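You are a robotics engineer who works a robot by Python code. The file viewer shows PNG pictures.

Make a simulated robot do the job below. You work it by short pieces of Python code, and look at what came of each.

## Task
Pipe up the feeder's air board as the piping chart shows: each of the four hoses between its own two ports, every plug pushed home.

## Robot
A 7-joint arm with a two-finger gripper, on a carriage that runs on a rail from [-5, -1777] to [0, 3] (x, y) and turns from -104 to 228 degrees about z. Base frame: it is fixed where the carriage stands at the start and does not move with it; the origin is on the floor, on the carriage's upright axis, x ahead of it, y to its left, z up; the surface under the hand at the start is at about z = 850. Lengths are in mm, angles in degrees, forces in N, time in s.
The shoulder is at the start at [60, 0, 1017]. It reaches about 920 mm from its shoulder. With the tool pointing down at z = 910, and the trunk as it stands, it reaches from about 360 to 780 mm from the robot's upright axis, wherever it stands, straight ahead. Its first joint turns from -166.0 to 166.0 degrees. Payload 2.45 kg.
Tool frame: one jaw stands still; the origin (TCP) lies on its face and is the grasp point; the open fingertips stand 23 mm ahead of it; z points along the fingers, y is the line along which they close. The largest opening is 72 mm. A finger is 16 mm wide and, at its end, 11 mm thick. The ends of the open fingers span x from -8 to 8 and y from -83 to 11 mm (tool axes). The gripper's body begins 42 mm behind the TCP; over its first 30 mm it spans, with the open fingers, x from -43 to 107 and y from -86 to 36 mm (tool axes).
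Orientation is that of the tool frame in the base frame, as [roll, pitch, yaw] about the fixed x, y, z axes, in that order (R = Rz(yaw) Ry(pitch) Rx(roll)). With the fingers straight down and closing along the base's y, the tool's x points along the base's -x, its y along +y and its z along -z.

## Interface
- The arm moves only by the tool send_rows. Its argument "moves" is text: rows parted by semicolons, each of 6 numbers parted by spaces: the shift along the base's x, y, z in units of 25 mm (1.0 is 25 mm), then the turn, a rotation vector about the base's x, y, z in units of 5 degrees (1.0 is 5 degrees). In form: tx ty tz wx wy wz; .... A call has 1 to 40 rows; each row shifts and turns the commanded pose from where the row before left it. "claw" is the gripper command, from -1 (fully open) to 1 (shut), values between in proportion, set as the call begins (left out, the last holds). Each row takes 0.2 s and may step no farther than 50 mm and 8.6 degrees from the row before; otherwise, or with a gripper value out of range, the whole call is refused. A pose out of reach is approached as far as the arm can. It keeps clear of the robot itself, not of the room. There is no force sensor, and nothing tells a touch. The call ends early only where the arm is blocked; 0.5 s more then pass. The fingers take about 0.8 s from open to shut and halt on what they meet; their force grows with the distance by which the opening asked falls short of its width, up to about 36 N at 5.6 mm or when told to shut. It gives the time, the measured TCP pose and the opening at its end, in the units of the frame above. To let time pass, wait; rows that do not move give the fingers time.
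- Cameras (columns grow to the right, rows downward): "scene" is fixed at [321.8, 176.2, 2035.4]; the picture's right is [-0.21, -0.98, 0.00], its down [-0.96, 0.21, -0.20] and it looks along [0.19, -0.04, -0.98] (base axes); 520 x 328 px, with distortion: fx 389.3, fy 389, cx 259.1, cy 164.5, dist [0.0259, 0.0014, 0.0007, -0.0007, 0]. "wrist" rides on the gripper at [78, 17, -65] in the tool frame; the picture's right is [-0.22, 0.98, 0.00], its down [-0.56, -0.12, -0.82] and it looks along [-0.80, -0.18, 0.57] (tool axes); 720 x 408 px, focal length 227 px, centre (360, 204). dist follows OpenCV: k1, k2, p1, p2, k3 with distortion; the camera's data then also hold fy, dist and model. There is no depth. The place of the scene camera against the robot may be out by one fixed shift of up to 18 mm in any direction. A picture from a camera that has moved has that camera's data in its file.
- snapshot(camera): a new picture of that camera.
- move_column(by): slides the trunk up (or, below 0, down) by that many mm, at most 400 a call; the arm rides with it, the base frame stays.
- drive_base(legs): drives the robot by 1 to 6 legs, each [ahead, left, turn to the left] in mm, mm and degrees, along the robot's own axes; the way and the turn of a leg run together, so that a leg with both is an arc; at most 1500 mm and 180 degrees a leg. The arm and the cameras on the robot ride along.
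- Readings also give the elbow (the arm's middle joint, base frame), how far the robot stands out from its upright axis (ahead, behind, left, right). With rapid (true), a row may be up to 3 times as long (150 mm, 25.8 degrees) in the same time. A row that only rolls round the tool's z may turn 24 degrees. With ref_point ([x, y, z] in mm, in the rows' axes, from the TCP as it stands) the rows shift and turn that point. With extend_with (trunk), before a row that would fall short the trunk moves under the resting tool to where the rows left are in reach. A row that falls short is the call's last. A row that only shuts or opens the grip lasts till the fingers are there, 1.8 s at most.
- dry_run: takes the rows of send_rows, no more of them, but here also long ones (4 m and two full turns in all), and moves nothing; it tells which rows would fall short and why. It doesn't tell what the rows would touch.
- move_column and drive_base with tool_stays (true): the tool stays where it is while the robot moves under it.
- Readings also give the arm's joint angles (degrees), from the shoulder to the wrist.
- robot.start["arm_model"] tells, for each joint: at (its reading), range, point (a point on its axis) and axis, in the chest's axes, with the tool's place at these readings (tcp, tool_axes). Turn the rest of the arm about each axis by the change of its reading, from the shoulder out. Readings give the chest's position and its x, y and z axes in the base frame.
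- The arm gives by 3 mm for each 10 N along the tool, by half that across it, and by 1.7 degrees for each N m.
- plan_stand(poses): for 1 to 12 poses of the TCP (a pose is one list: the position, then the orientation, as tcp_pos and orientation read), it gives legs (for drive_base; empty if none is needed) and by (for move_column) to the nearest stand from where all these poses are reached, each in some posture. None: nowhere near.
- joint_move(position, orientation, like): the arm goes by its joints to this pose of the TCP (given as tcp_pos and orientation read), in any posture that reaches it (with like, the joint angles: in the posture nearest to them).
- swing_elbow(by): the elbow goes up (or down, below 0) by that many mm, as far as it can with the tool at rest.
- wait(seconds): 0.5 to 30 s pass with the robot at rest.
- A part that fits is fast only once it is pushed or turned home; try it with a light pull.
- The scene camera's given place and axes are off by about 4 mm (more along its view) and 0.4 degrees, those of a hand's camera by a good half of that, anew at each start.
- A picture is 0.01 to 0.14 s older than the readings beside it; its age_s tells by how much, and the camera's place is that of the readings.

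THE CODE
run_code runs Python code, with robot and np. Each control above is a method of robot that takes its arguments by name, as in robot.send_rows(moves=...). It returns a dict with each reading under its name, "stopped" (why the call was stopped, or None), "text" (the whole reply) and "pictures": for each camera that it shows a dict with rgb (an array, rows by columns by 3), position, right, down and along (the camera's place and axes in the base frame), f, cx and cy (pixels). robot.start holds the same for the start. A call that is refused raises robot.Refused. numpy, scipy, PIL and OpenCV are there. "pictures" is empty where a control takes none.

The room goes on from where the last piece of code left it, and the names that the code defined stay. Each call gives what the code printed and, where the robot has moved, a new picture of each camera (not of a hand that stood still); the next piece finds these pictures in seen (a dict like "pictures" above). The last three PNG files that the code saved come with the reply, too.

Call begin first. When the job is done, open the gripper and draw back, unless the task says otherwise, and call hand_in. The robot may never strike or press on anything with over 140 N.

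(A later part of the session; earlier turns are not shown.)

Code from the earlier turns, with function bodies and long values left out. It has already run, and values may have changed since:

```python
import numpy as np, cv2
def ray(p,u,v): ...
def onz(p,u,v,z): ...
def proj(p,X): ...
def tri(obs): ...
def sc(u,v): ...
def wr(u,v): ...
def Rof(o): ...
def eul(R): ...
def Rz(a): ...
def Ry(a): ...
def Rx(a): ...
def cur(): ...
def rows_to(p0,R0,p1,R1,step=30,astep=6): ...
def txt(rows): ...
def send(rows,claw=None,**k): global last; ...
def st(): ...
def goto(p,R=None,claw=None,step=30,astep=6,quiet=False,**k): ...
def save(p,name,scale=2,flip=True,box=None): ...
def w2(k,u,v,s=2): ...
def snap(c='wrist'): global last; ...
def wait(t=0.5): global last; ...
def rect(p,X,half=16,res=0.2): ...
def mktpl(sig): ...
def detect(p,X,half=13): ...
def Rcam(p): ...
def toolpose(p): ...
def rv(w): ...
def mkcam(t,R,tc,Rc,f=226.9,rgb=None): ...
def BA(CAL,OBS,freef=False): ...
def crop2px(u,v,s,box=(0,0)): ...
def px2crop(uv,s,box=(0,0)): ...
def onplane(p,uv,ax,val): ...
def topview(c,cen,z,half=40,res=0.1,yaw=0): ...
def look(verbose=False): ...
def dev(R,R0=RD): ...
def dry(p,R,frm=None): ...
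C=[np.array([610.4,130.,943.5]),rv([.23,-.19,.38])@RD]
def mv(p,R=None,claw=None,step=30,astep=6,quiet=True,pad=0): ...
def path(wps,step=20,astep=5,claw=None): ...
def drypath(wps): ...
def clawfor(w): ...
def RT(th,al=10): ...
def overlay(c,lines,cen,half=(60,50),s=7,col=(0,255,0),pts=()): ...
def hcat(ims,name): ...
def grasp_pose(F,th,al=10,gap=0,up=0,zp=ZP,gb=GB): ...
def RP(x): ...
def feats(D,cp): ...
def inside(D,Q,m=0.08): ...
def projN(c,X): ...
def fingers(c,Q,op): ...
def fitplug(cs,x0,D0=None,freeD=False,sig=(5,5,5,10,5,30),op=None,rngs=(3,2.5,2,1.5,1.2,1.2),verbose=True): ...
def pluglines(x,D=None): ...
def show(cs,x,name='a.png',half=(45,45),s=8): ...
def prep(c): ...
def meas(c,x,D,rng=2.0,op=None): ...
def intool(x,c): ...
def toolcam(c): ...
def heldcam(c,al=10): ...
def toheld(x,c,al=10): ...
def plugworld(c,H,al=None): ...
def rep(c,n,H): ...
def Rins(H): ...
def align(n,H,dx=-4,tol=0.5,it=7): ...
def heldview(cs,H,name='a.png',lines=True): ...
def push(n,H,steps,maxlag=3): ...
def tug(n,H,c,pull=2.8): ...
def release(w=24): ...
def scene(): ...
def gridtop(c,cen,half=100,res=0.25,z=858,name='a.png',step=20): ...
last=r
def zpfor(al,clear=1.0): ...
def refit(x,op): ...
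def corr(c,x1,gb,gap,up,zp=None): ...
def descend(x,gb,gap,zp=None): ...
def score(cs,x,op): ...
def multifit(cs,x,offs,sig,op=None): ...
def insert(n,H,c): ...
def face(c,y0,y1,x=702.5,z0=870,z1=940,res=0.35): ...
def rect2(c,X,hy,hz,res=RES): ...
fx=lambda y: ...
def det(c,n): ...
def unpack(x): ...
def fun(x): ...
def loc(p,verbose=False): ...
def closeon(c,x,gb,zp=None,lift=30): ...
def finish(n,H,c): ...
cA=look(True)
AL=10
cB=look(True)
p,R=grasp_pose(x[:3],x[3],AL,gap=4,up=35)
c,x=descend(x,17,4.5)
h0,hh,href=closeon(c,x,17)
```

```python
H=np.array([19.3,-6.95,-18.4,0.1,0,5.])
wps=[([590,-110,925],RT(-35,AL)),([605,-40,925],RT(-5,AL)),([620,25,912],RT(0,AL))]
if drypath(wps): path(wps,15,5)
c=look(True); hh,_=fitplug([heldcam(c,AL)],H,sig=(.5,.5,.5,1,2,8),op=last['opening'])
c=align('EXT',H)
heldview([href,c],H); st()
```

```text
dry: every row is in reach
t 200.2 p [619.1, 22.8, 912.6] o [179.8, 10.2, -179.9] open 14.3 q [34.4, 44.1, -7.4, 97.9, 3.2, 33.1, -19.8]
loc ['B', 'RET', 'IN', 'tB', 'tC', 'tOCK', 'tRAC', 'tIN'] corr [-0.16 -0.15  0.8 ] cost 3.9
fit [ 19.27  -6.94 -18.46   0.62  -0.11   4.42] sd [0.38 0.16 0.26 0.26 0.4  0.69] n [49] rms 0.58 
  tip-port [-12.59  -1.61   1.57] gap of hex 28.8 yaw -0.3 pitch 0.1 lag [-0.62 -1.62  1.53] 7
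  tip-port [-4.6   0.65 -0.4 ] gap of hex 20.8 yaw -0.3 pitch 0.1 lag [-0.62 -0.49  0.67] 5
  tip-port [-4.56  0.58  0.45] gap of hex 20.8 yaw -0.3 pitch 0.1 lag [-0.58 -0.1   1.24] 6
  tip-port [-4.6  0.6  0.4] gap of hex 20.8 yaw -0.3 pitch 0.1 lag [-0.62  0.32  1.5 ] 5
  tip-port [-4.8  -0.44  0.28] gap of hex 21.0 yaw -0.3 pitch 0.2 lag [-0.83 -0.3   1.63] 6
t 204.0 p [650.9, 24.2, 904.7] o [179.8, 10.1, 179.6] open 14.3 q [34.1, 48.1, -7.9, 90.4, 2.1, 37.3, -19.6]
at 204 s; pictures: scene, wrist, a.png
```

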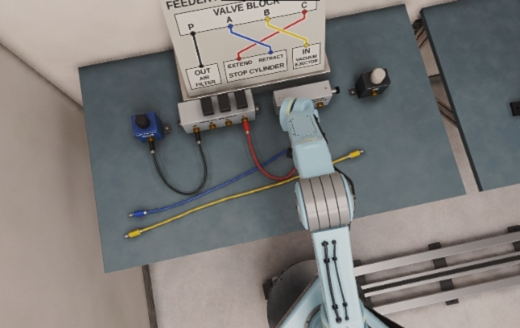

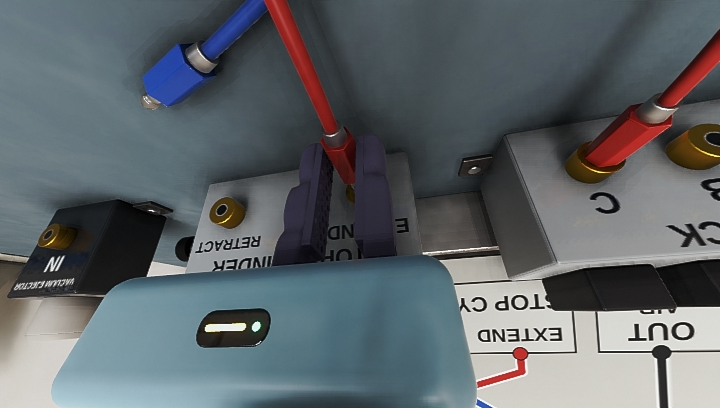

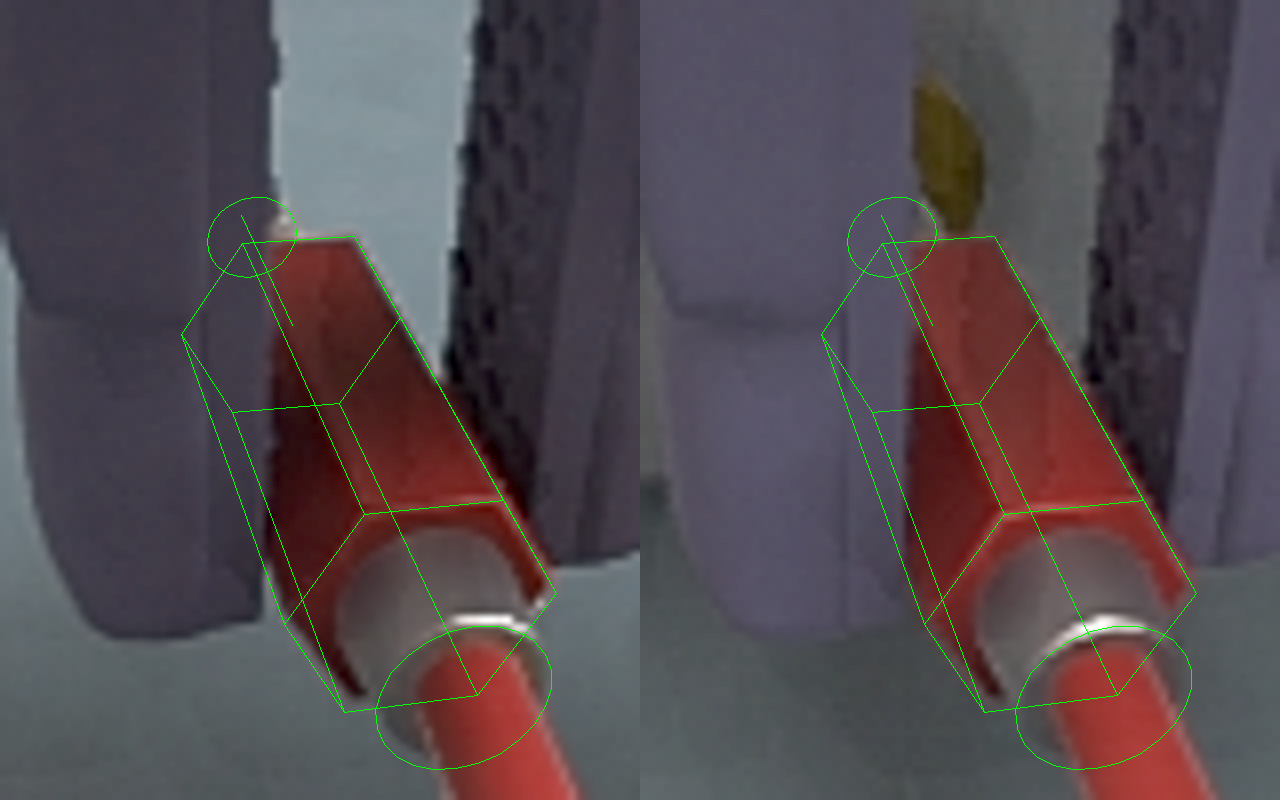

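```python
ok,cs=finish('EXT',H,c)
```

```text
tip-port [-2.09  0.11  0.15] gap of hex 18.3 yaw -0.3 pitch 0.1 lag [-1.11  0.25  1.54] 5
  tip-port [ 1.01 -0.66  0.02] gap of hex 15.2 yaw -0.3 pitch 0.1 lag [-1.01 -0.53  1.39] 5
  tip-port [3.67 0.25 0.32] gap of hex 12.5 yaw -0.2 pitch 0.0 lag [-1.33  0.33  1.75] 5
  tip-port [6.72 0.28 0.31] gap of hex 9.5 yaw -0.3 pitch -0.1 lag [-1.24  0.42  1.8 ] 5
  tip-port [9.32 0.29 0.31] gap of hex 6.9 yaw -0.4 pitch -0.1 lag [-1.61  0.49  1.83] 5
  tip-port [9.84 0.28 0.32] gap of hex 6.4 yaw -0.3 pitch -0.3 lag [-3.05  0.42  1.95] 5
  tip-port [10.51  0.23  0.3 ] gap of hex 5.7 yaw -0.3 pitch -0.3 lag [-4.37  0.36  1.95] 5
  tip-port [11.15  0.24  0.29] gap of hex 5.1 yaw -0.3 pitch -0.5 lag [-5.67  0.38  2.07] 5
  tip-port [14.1   0.23  0.26] gap of hex 2.1 yaw -0.4 pitch -0.3 lag [-4.77  0.43  1.91] 5
  tip-port [15.65  0.19  0.24] gap of hex 0.6 yaw -0.5 pitch -0.5 lag [-5.15  0.41  2.02] 4
  tip-port [15.7   0.19  0.18] gap of hex 0.5 yaw -0.6 pitch -0.6 lag [-7.04  0.53  2.02] 5
home
t 209.6 p [671.0, 25.4, 906.1] o [179.8, 9.3, 179.3] open 14.3 q [33.8, 50.9, -8.5, 84.1, 0.6, 42.4, -19.9]
  tip-port [15.73  0.21  0.25] gap of hex 0.5 yaw -0.3 pitch 0.1 lag [-0.25  0.35  1.62] 4
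pull:
  tip-port [15.71  0.12  0.3 ] gap of hex 0.5 yaw -0.0 pitch 0.7 lag [2.32 0.09 1.32] 4
  tip-port [15.69  0.22  0.28] gap of hex 0.5 yaw -0.1 pitch 0.2 lag [-1.14  0.24  1.59] 4
holds True
t 215.1 p [633.9, 28.6, 954.6] o [179.8, 10.2, 179.8] open 24.4 q [32.9, 41.6, -8.8, 93.7, 0.4, 40.9, -19.9]
at 215 s; pictures: scene, wrist, a.png
```

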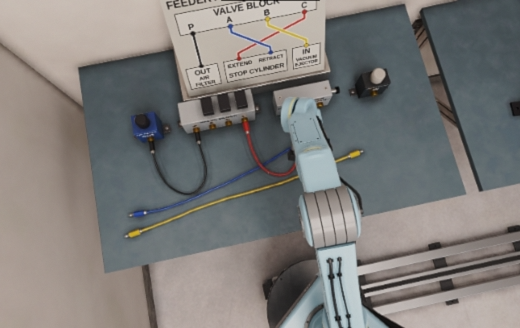

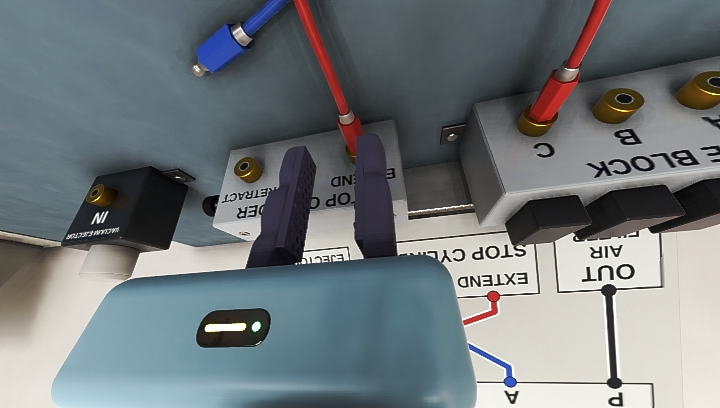

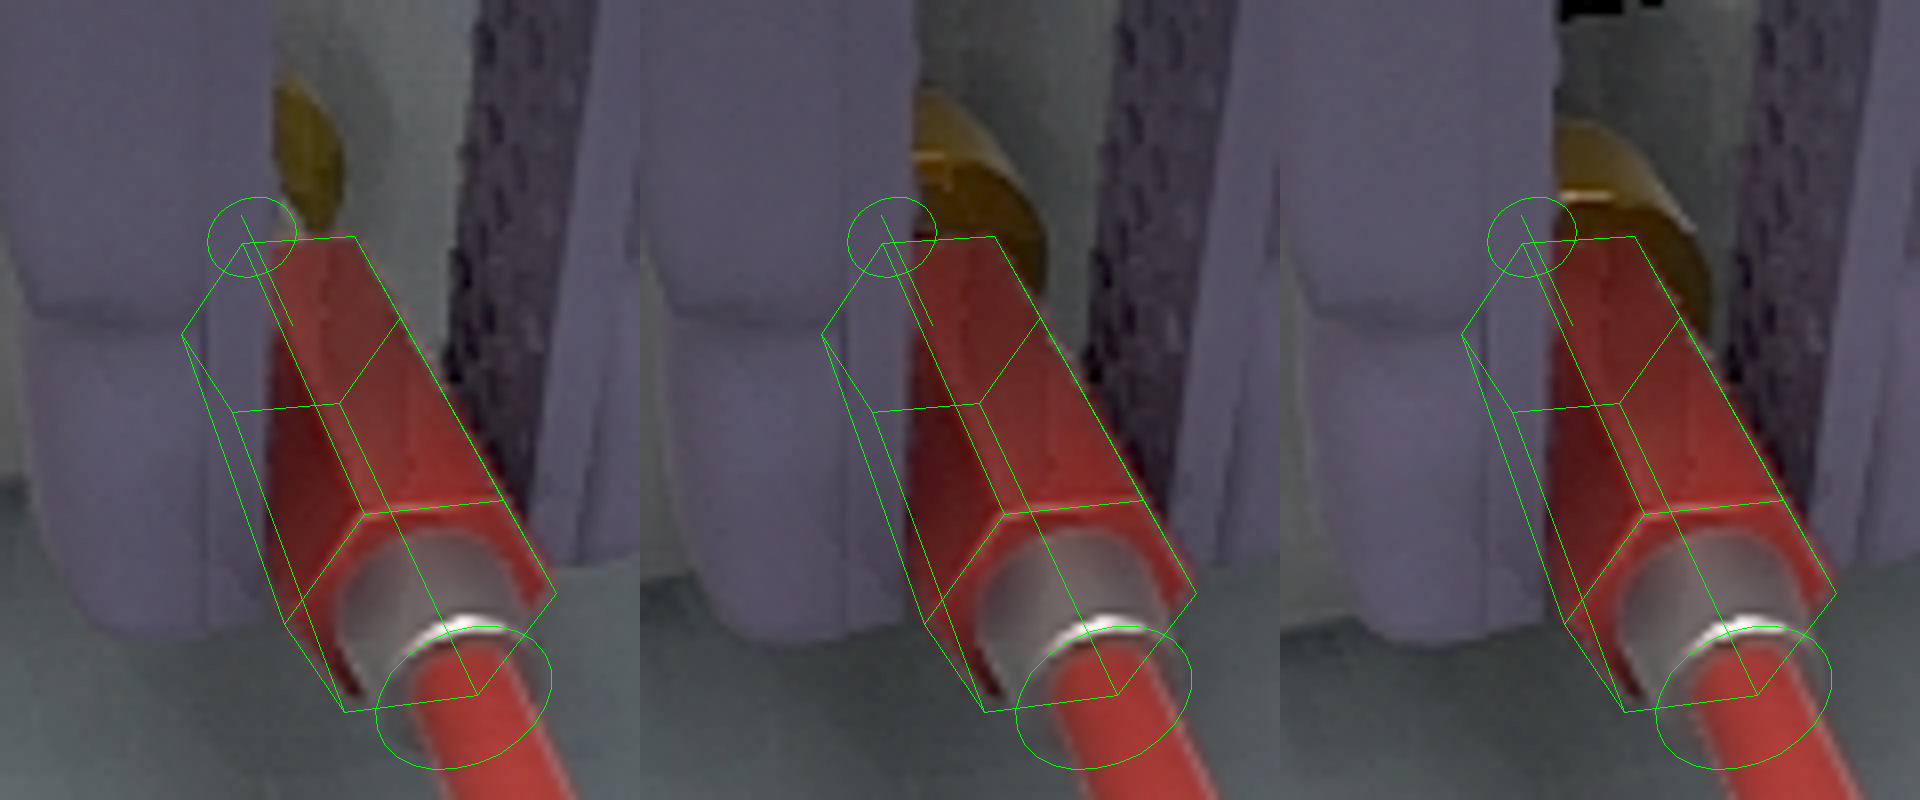

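```python
cE=look()
x=multifit([cA],[618.5,-62.5,858.3,-76,0,0],[(0,0,0),(-2,0,0),(2,0,0)],(3,3,.25,4,.5,5))
p,R=grasp_pose(x[:3],x[3],AL,gap=4.5,up=40)
wps=[([615,-20,960],RT(-40,AL)),(p+[0,0,25],R),(p,R)]
if drypath(wps): path(wps,20,7,claw=clawfor(27))
c=look(True)
x,_=fitplug([c,cE,cA],x,sig=(3,3,2,4,3,5))
c,x=descend(x,17,4.5); st()
```

```text
69.0 [618.23 -63.28 858.18 -74.34  -0.05   1.77]
  69.0 [618.23 -63.29 858.18 -74.35  -0.05   1.77]
  69.0 [618.23 -63.29 858.18 -74.36  -0.04   1.77]
dry: every row is in reach
t 218.2 p [624.6, -41.2, 917.3] o [179.9, 10.0, 105.7] open 26.8 q [21.1, 51.9, -35.1, 90.5, 13.7, 49.4, 35.8]
loc ['tEND', 'tRAC', 'tRET', 'tCYL'] corr [-1.06 -0.46 -0.12] cost 4.5
fit [617.99 -63.13 858.09 -74.6    0.61   0.41] sd [0.04 0.05 0.08 0.11 0.17 0.53] n [85, 83, 81] rms 0.57 
fit [618.11 -63.02 858.07 -74.46   0.56   3.1 ] sd [0.1  0.29 0.21 0.22 0.25 0.71] n [77] rms 0.58 
in tool: front [-13.48 -12.06  33.73] axis [-0.986, 0.007, 0.164] tilt -9.5 yaw 0.4 at x=0: [  0.   -12.16  31.49]
move [  0.05   1.17 -11.52]
fit [617.9  -62.87 858.2  -74.36   0.38   1.28] sd [0.09 0.34 0.21 0.2  0.24 0.68] n [75] rms 0.62 
in tool: front [-18.43 -12.75  24.6 ] axis [-0.986, 0.006, 0.167] tilt -9.6 yaw 0.3 at x=0: [  0.   -12.86  21.48]
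left [ 0.26 -2.18 -3.13]
t 220.7 p [624.1, -38.1, 879.2] o [179.9, 10.0, 105.3] open 26.8 q [21.7, 55.3, -33.4, 90.8, 16.9, 45.2, 36.8]
at 221 s; pictures: scene, wrist, a.png
```

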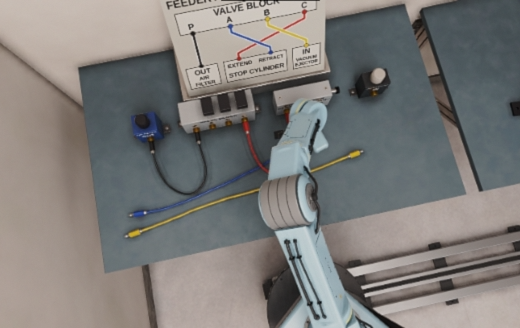

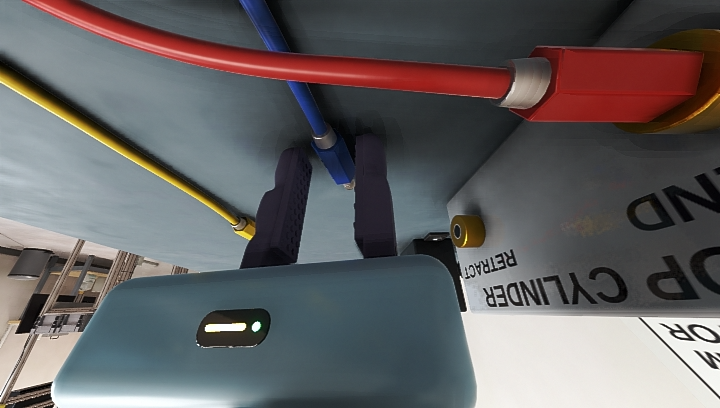

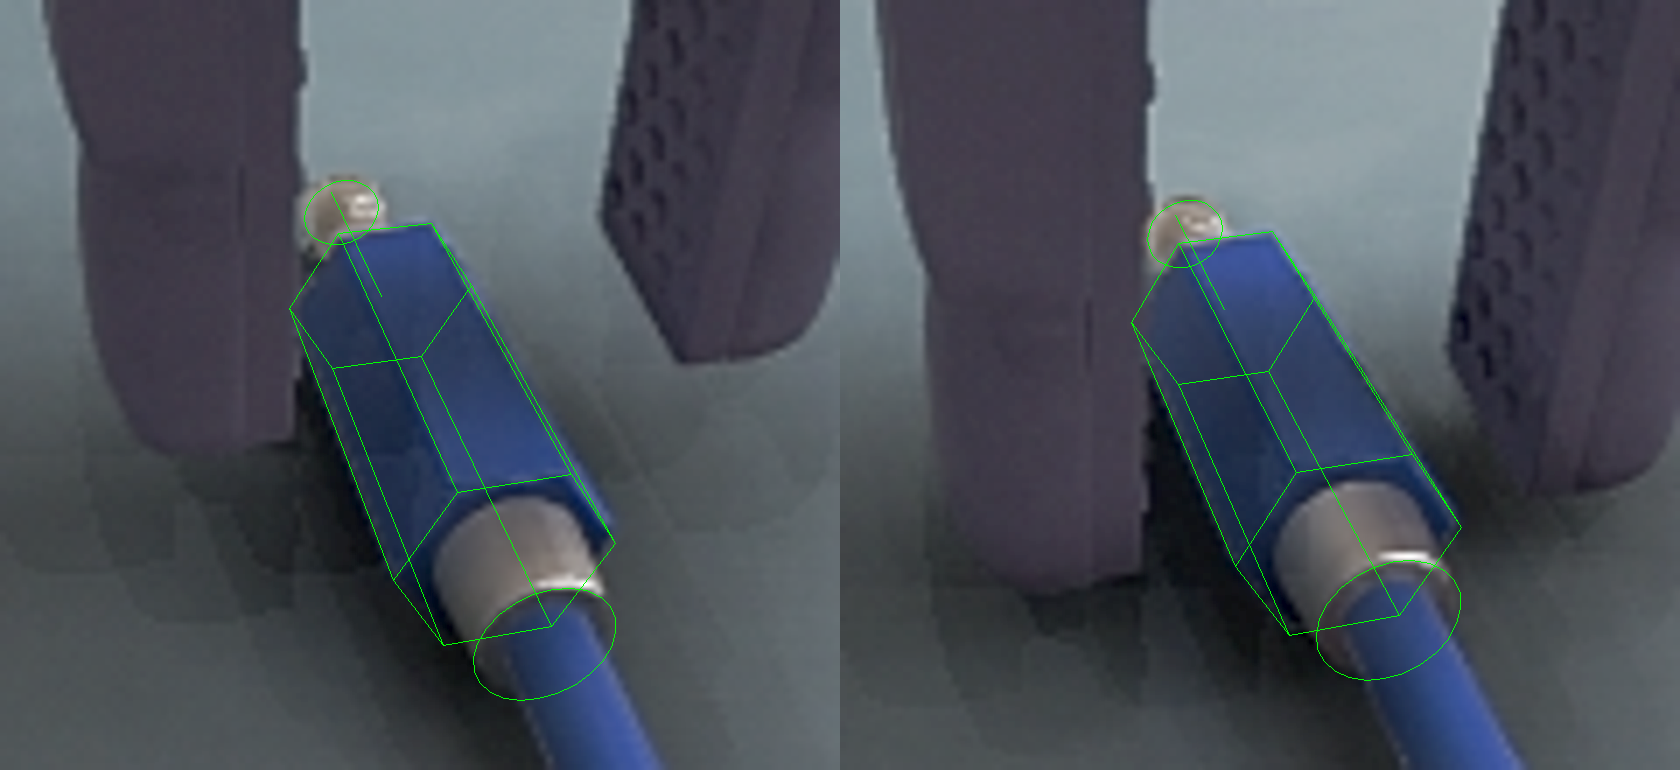

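```python
mv(C[0]+[0,-1,-1.8],pad=2); c,x=refit(x,27)
h0,hh,href=closeon(c,x,17,lift=14)
```

```text
fit [617.99 -62.56 858.37 -74.23   0.24   1.14] sd [0.1  0.35 0.21 0.23 0.27 0.66] n [72] rms 0.59 
in tool: front [-17.83 -12.21  23.29] axis [-0.985, 0.009, 0.17] tilt -9.8 yaw 0.5 at x=0: [  0.   -12.37  20.21]
shift [-3.15 -2.28 -1.88]
  41.5 [617.67 -62.38 858.45 -74.41  -0.19   1.14]
  35.1 [617.38 -60.65 858.52 -73.87  -0.16   1.34]
  29.5 [619.27 -66.71 858.48 -73.35  -0.27   1.55]
in tool: front [-15.53  -8.97  20.5 ] axis [-0.984, 0.004, 0.176] tilt -10.2 yaw 0.2 at x=0: [ 0.   -9.04 17.72]
before closing [ 18.85  -8.97 -17.49   0.24  -0.16   1.08]
t 224.5 p [621.1, -42.1, 875.4] o [179.9, 10.0, 105.3] open 14.3 q [22.2, 55.4, -33.1, 91.4, 17.3, 44.3, 36.5]
t 225.2 p [620.5, -42.9, 890.6] o [179.9, 10.0, 105.3] open 14.3 q [21.8, 54.1, -33.8, 91.5, 16.2, 45.7, 36.3]
  25.7 [ 19.18  -6.83 -17.62   0.23   0.38   3.04]
  21.0 [ 17.06  -6.81 -17.84   0.35  -0.57   4.73]
  19.0 [ 18.92  -6.64 -17.63   0.56  -0.21  13.83]
at 225 s; pictures: scene, wrist, a.png
```

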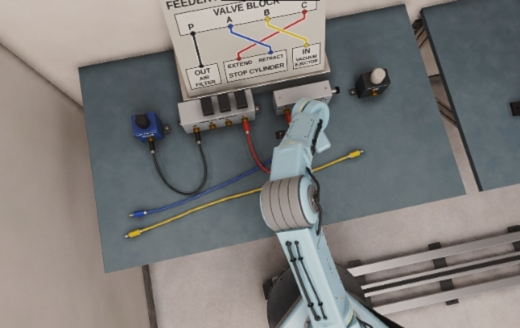

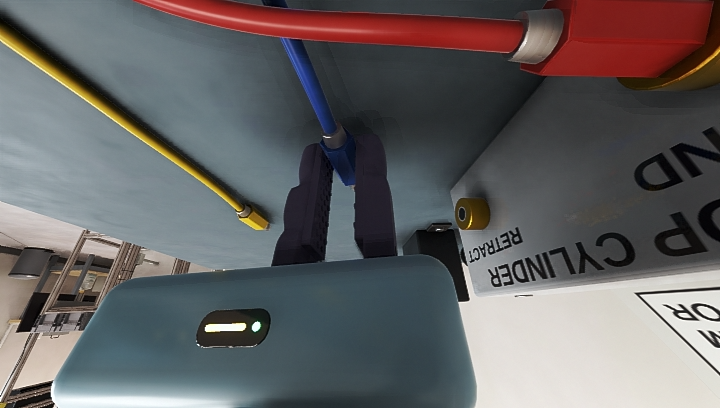

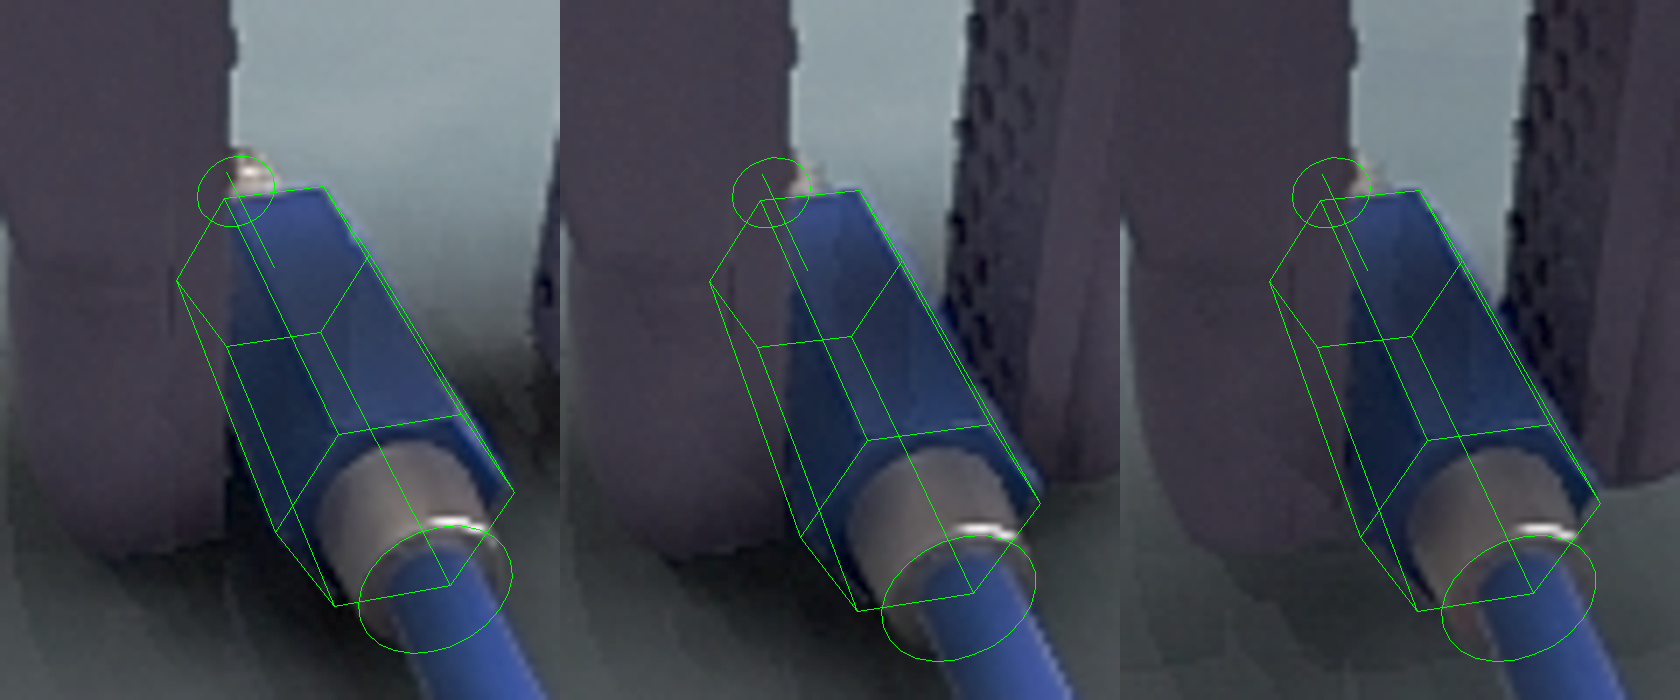

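```python
H=np.array([19.0,-6.95,-17.55,0.1,0.1,2.])
wps=[([612,-75,898],RT(-50,AL)),([622,-80,906],RT(0,AL))]
if drypath(wps): path(wps,12,5)
c=look(True); hh,_=fitplug([heldcam(c,AL)],H,sig=(.5,.5,.5,1,2,8),op=last['opening'])
c=align('RET',H)
heldview([href,c],H); st()
```

```text
dry: every row is in reach
t 228.9 p [620.2, -79.5, 906.3] o [180.0, 10.0, -180.0] open 14.3 q [48.0, 46.0, -2.9, 94.5, -0.5, 34.7, -27.8]
loc ['IN', 'tEXT', 'tEND', 'tSTO', 'tIN'] corr [-0.1  -0.03  0.16] cost 0.8
fit [ 18.83  -7.27 -17.48  -0.1    0.32  -1.43] sd [0.39 0.17 0.26 0.29 0.4  0.86] n [46] rms 0.58 
  tip-port [-12.45   0.89   1.1 ] gap of hex 28.6 yaw 0.0 pitch 0.0 lag [-0.48  0.76  1.08] 5
  tip-port [-4.97 -0.69  1.25] gap of hex 21.2 yaw 0.0 pitch 0.1 lag [-1.04 -0.22  1.95] 5
  tip-port [-4.68  0.39  0.51] gap of hex 20.9 yaw -0.0 pitch 0.1 lag [-0.74  0.41  2.08] 5
  tip-port [-4.62  0.46 -0.53] gap of hex 20.8 yaw -0.1 pitch 0.1 lag [-0.67  0.77  1.41] 5
  tip-port [-5.93 -0.3  -0.63] gap of hex 22.1 yaw -0.0 pitch 0.1 lag [-1.97  0.31  0.96] 5
  tip-port [-4.83 -0.54 -0.65] gap of hex 21.0 yaw -0.0 pitch 0.1 lag [-0.89 -0.14  0.45] 5
  tip-port [-4.58  0.45  0.28] gap of hex 20.8 yaw -0.0 pitch 0.1 lag [-0.62  0.46  0.97] 5
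t 234.6 p [650.7, -79.0, 905.1] o [180.0, 10.0, 179.9] open 14.3 q [47.1, 49.3, -3.5, 87.4, -1.9, 39.3, -27.8]
at 235 s; pictures: scene, wrist, a.png
```

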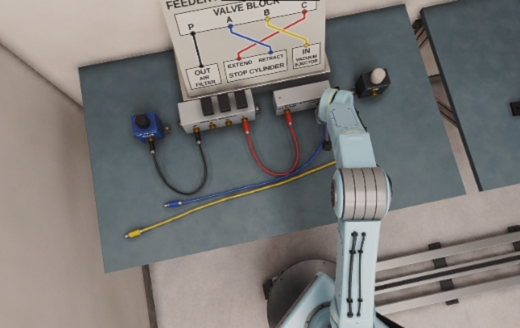

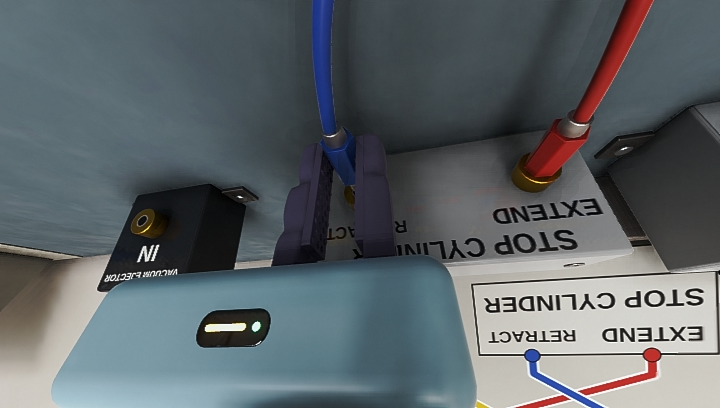

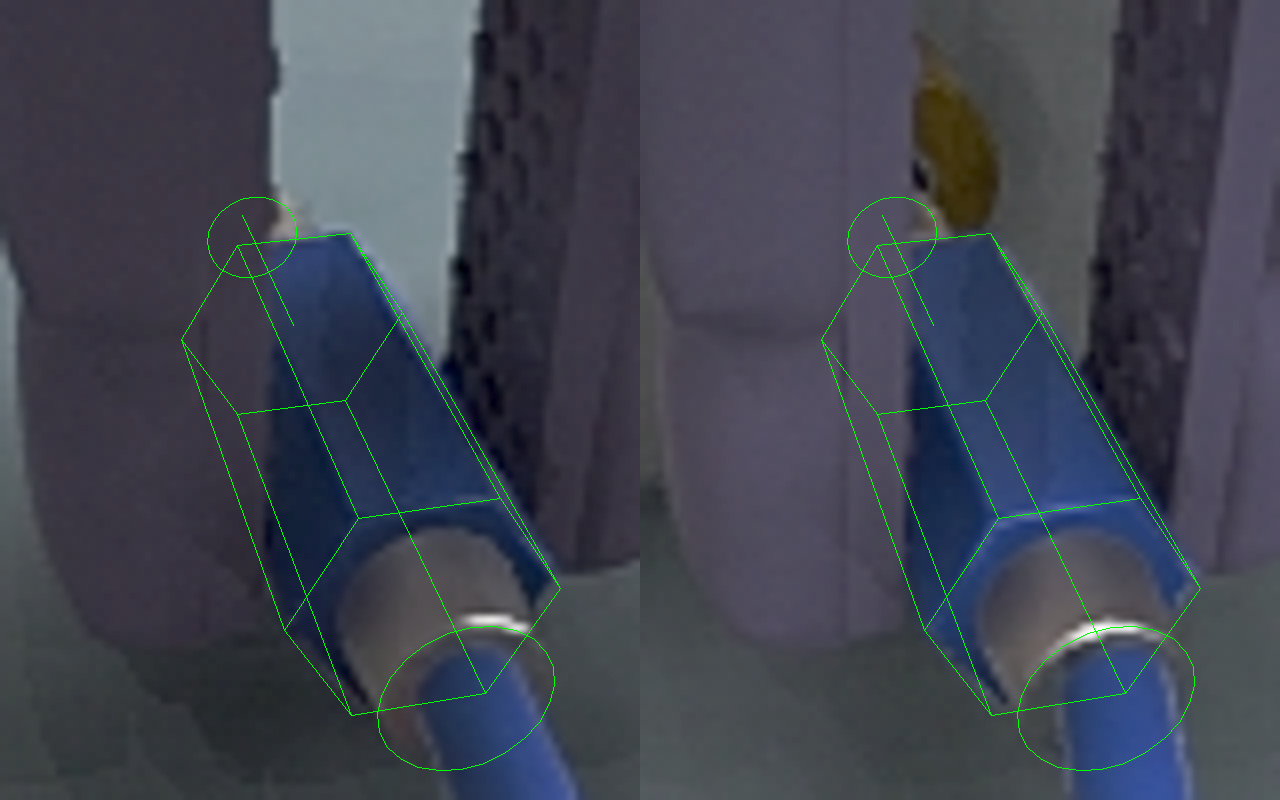

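```python
ok,cs=finish('RET',H,c)
```

```text
tip-port [-1.55  1.03 -0.85] gap of hex 17.8 yaw -0.0 pitch 0.1 lag [-0.6   1.04 -0.17] 5
  tip-port [ 0.85  0.45 -0.33] gap of hex 15.3 yaw -0.0 pitch 0.0 lag [-1.18  0.46  0.38] 5
  tip-port [3.69 0.19 0.24] gap of hex 12.5 yaw 0.0 pitch -0.0 lag [-1.33  0.16  0.98] 5
  tip-port [5.54 0.32 0.22] gap of hex 10.7 yaw -0.2 pitch -0.3 lag [-2.37  0.41  1.15] 5
  tip-port [9.26 0.29 0.2 ] gap of hex 6.9 yaw -0.1 pitch -0.1 lag [-1.73  0.31  1.01] 5
  tip-port [10.17  0.33  0.18] gap of hex 6.0 yaw -0.1 pitch -0.2 lag [-2.77  0.39  1.04] 5
  tip-port [10.45  0.28  0.19] gap of hex 5.8 yaw -0.2 pitch -0.3 lag [-4.46  0.4   1.1 ] 5
  tip-port [11.45  0.23  0.17] gap of hex 4.8 yaw -0.2 pitch -0.3 lag [-5.45  0.36  1.09] 5
  tip-port [14.05  0.17  0.19] gap of hex 2.2 yaw -0.3 pitch -0.2 lag [-4.87  0.34  1.07] 5
  tip-port [15.87  0.2   0.14] gap of hex 0.3 yaw -0.2 pitch -0.5 lag [-4.99  0.33  1.15] 5
  tip-port [15.89  0.15  0.05] gap of hex 0.3 yaw -0.3 pitch -0.7 lag [-6.88  0.29  1.22] 5
home
t 240.9 p [670.8, -78.4, 905.6] o [179.8, 9.2, 179.6] open 14.3 q [46.4, 52.2, -4.1, 80.8, -3.4, 44.7, -28.2]
  tip-port [15.85  0.08  0.17] gap of hex 0.4 yaw -0.0 pitch 0.0 lag [-0.29  0.08  0.9 ] 5
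pull:
  tip-port [15.83  0.16  0.19] gap of hex 0.4 yaw 0.1 pitch 0.3 lag [2.39 0.1  0.73] 5
  tip-port [15.86  0.14  0.15] gap of hex 0.3 yaw -0.0 pitch 0.0 lag [-1.09  0.14  0.87] 5
holds True
t 246.5 p [632.9, -76.0, 952.6] o [179.9, 9.9, 179.8] open 24.2 q [46.7, 43.0, -4.1, 90.6, -3.1, 42.9, -28.6]
at 246 s; pictures: scene, wrist, a.png
```

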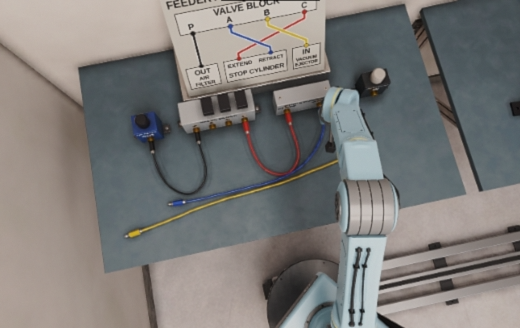

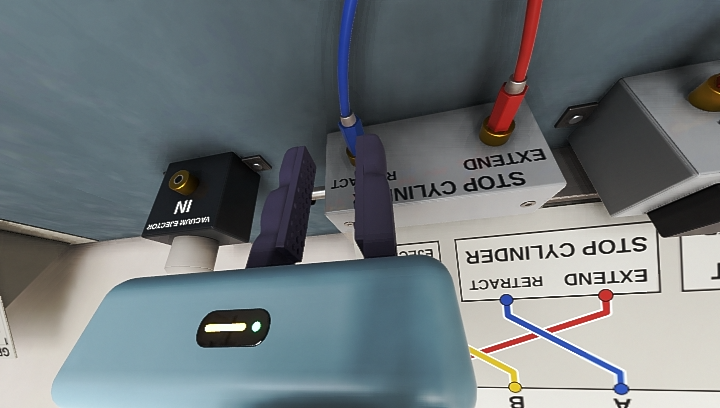

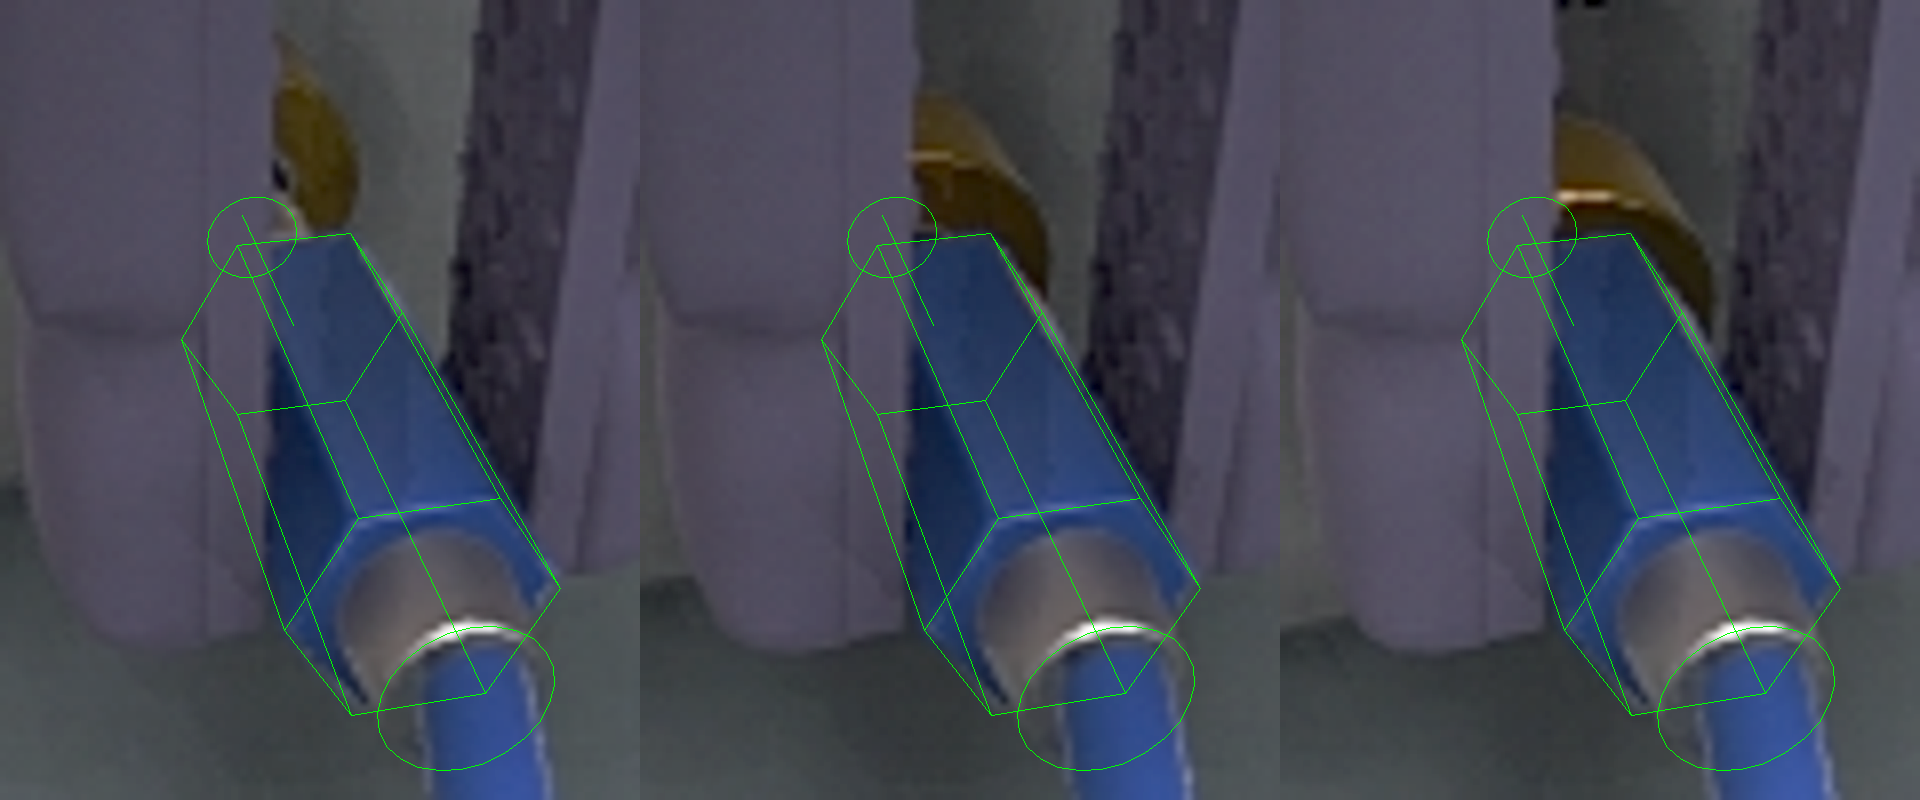

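```python
mv([560,-140,965],RT(-10,3),step=20,pad=1,claw=clawfor(27)); cE=look(True)
x=multifit([cE],[529.5,-172.5,858.5,-80,0,0],[(0,0,0),(-3,0,0),(3,0,0),(0,3,0),(0,-3,0)],(3,3,.25,4,.5,5))
p,R=grasp_pose(x[:3],x[3],AL,gap=4.5,up=40)
wps=[(p+[0,0,25],R),(p,R)]
if drypath(wps): path(wps,20,7)
c=look(True)
x,_=fitplug([c,cE],x,sig=(3,3,2,4,3,5))
show([c,cE],x,'b.png')
```

```text
loc ['IN', 'tEXT', 'tEND', 'tSTO', 'tRAC', 'tRET', 'tCYL', 'tIN'] corr [-0.07 -0.71 -0.08] cost 1.7
  44.4 [ 530.61 -171.97  858.62  -81.33   -0.04   -5.58]
  38.6 [ 530.07 -171.94  858.52  -78.71    0.16  -15.42]
  35.6 [ 530.24 -172.15  858.43  -79.78    0.07  -11.33]
  35.5 [ 530.16 -171.84  858.55  -79.47    0.27  -11.96]
dry: every row is in reach
t 251.0 p [538.8, -149.5, 916.2] o [179.9, 10.3, 98.7] open 27.2 q [32.8, 45.2, -32.7, 104.6, 15.8, 38.0, 31.8]
loc ['IN', 'tIN'] corr [-0.33 -0.32  0.75] cost 2.1
fit [ 530.78 -172.42  857.85  -81.33    0.64   -0.38] sd [0.04 0.08 0.11 0.12 0.22 0.45] n [87, 67] rms 0.56
at 251 s; pictures: scene, wrist, b.png
```

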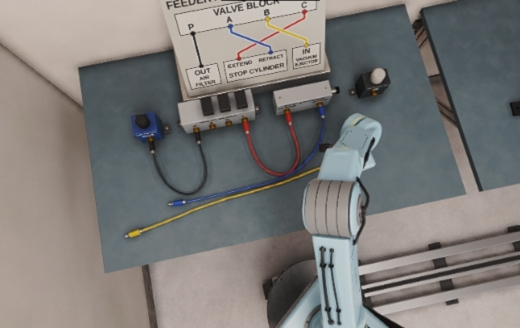

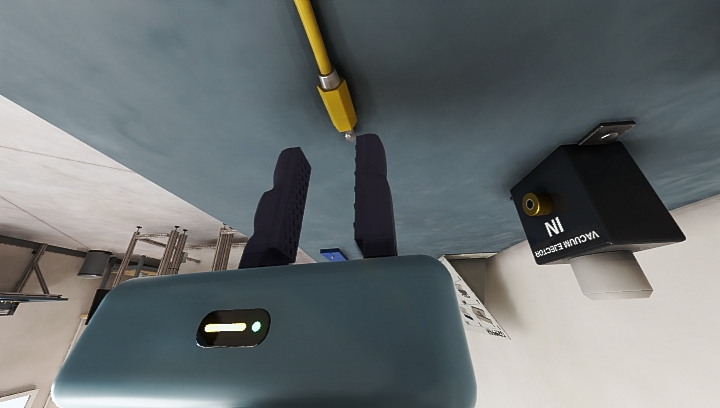

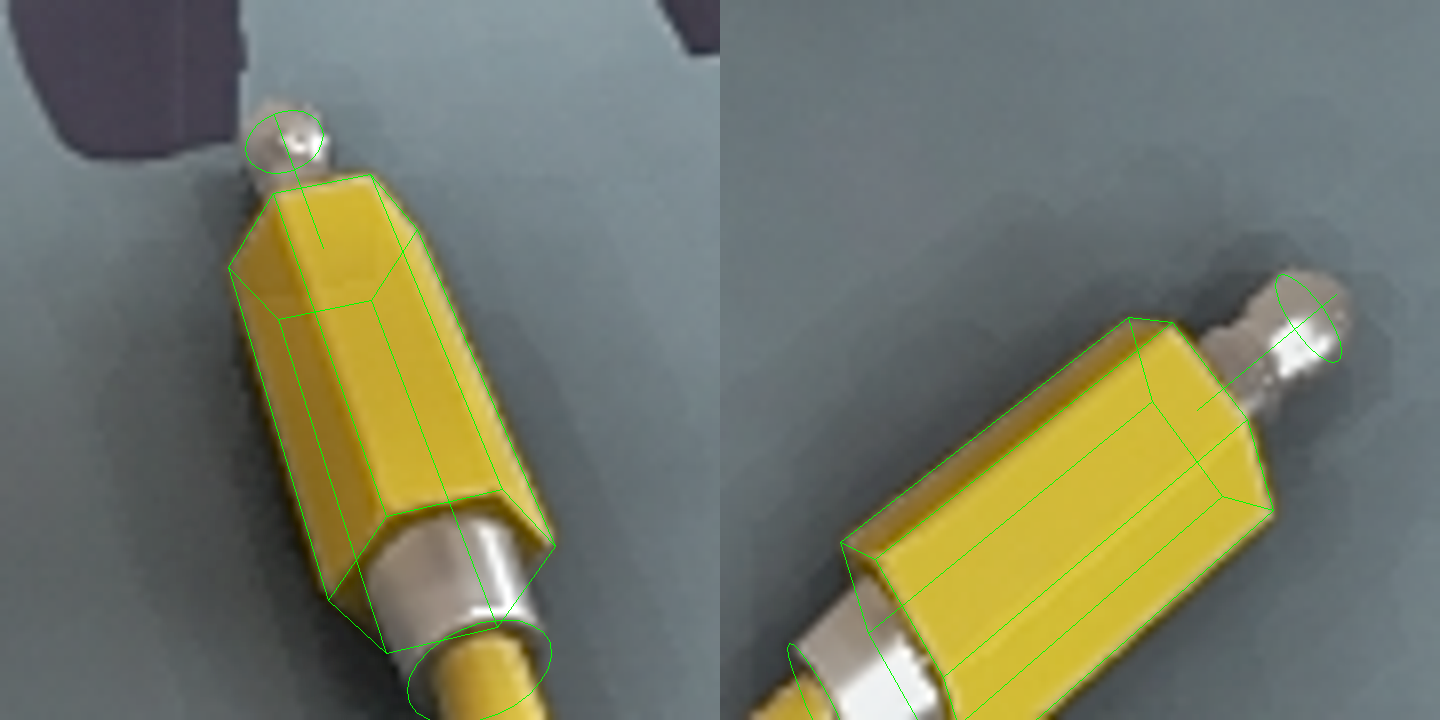

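```python
x[2]=858.3; x[1]+=0.3; x[4]=0.2
c,x=descend(x,17,4.5); st()
d=corr(c,x,17,4.5,0)
if np.abs(d).max()<4:
    if d[2]<-2: mv(C[0]+[0,0,d[2]+1],pad=2); c,x=refit(x,27)
    h0,hh,href=closeon(c,x,17,lift=22)
```

```text
fit [ 531.01 -172.26  858.33  -81.26    0.22   -0.01] sd [0.09 0.3  0.21 0.2  0.27 0.63] n [73] rms 0.53 
in tool: front [-14.23 -10.82  35.73] axis [-0.985, -0.0, 0.173] tilt -10.0 yaw -0.0 at x=0: [  0.   -10.81  33.22]
move [  1.75   0.1  -13.19]
fit [ 530.61 -171.76  858.32  -81.16    0.17   -1.02] sd [0.08 0.32 0.18 0.18 0.24 0.6 ] n [87] rms 0.52 
in tool: front [-16.26 -14.59  22.59] axis [-0.985, 0.001, 0.174] tilt -10.0 yaw 0.1 at x=0: [  0.   -14.61  19.71]
left [-2.08 -0.12 -1.4 ]
t 253.3 p [542.4, -148.7, 877.2] o [179.9, 10.2, 98.7] open 27.2 q [34.7, 49.4, -29.9, 104.1, 19.3, 33.4, 31.8]
shift [-5.83 -0.71 -1.4 ]
  41.7 [ 530.31 -171.48  858.3   -81.06   -0.04   -0.49]
  34.8 [ 530.61 -169.79  858.52  -79.55    0.2     0.77]
  25.4 [ 531.83 -176.03  858.41  -79.18   -0.19    1.34]
in tool: front [-15.49  -8.04  21.42] axis [-0.984, 0.002, 0.18] tilt -10.4 yaw 0.1 at x=0: [ 0.   -8.08 18.59]
before closing [ 18.97  -8.04 -18.41   0.13  -0.35  -0.61]
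t 256.1 p [535.9, -150.8, 874.8] o [179.8, 10.2, 98.8] open 14.4 q [35.2, 48.9, -29.6, 105.3, 19.8, 32.2, 31.4]
t 257.1 p [534.1, -151.2, 898.6] o [179.8, 10.2, 98.8] open 14.4 q [34.0, 46.6, -31.3, 105.5, 17.8, 35.0, 31.3]
  29.2 [ 19.46  -6.83 -18.35   0.42  -0.12   4.85]
  28.4 [ 18.04  -6.72 -18.12   0.38  -0.02   5.27]
  19.9 [ 19.28  -6.75 -18.25   0.55  -0.22  13.19]
at 257 s; pictures: scene, wrist, a.png
```

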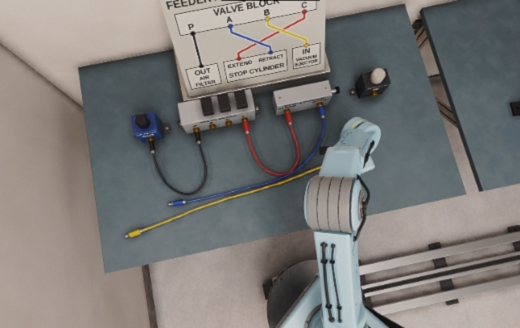

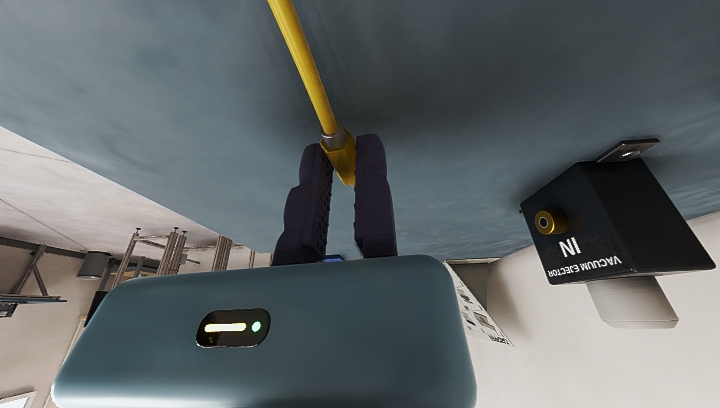

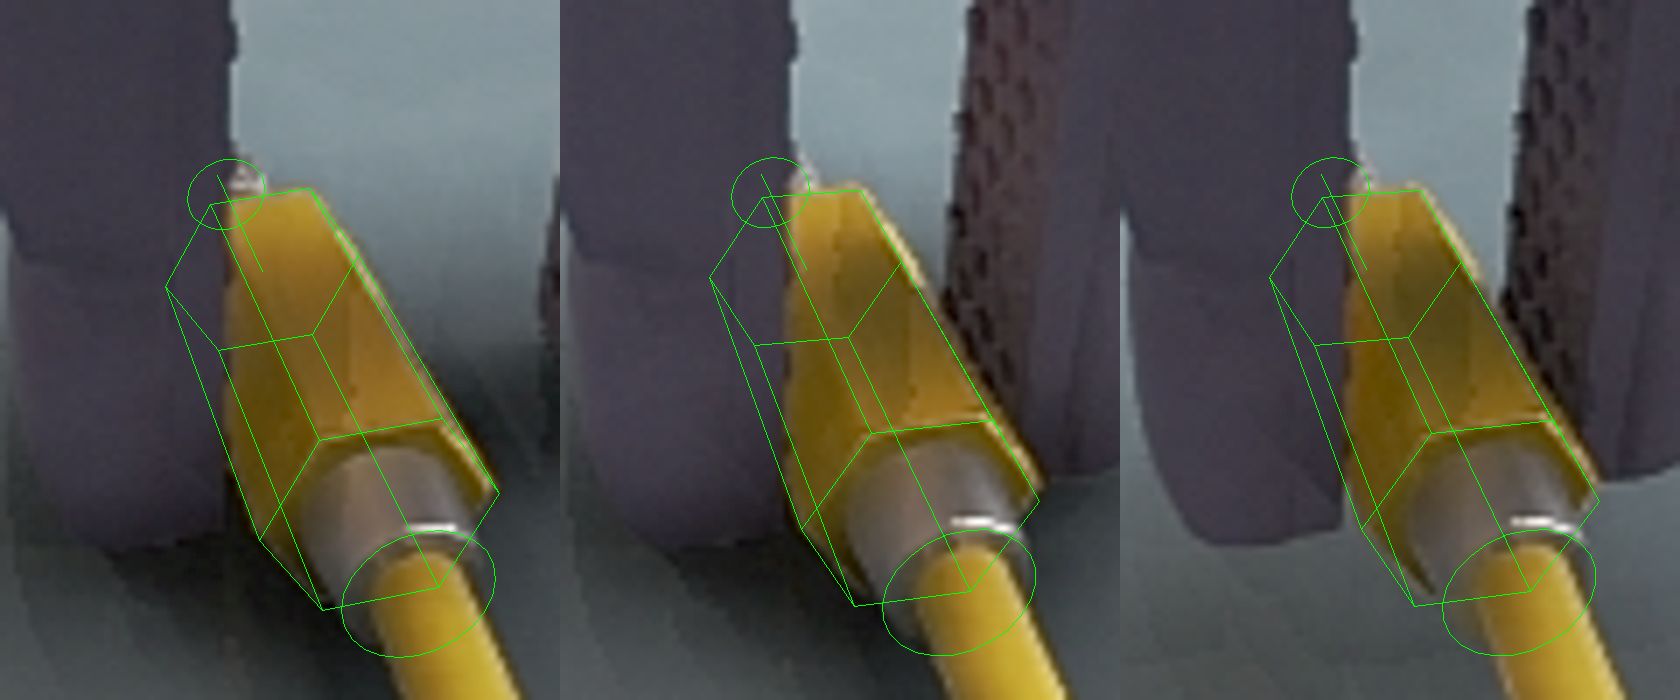

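```python
H=np.array([19.4,-7.0,-18.2,0.1,0,3.])
wps=[([440,-170,900],RT(-90,AL)),([430,-240,902],RT(-70,AL)),([490,-270,906],RT(-20,AL)),([620,-252,908],RT(0,AL))]
if drypath(wps):
    path(wps,15,5)
    c=look(True); hh,_=fitplug([heldcam(c,AL)],H,sig=(.5,.5,.5,1,2,8),op=last['opening'])
    c=align('IN',H)
    heldview([href,c],H); st()
```

```text
dry: every row is in reach
t 263.8 p [619.7, -250.9, 909.1] o [-180.0, 9.9, 179.9] open 14.4 q [68.6, 52.4, 4.8, 79.5, -10.5, 45.8, -41.1]
loc ['tRAC', 'tRET'] corr [-0.11 -0.07 -0.1 ] cost 0.1
fit [ 19.26  -7.52 -17.9   -0.52   0.52  -0.61] sd [0.38 0.15 0.27 0.25 0.43 0.73] n [52] rms 0.69 
  tip-port [-13.43   2.1    0.54] gap of hex 29.6 yaw -0.0 pitch 0.0 lag [-1.46  1.97  0.53] 1
  tip-port [-4.86  0.87 -0.27] gap of hex 21.1 yaw -0.0 pitch -0.0 lag [-0.88  2.2   0.13] 1
  tip-port [-4.79 -1.14 -0.  ] gap of hex 21.0 yaw -0.0 pitch 0.0 lag [-0.82  0.8   0.17] 1
  tip-port [-4.79 -1.04 -0.02] gap of hex 21.0 yaw -0.0 pitch 0.0 lag [-0.82  0.1   0.15] 1
  tip-port [-3.04  0.11 -0.28] gap of hex 19.2 yaw 0.0 pitch 0.1 lag [ 0.91  0.53 -0.15] 1
t 268.2 p [650.9, -252.3, 904.4] o [-180.0, 10.0, 179.9] open 14.4 q [66.8, 56.4, 4.1, 70.9, -11.8, 51.0, -41.3]
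at 268 s; pictures: scene, wrist, a.png
```

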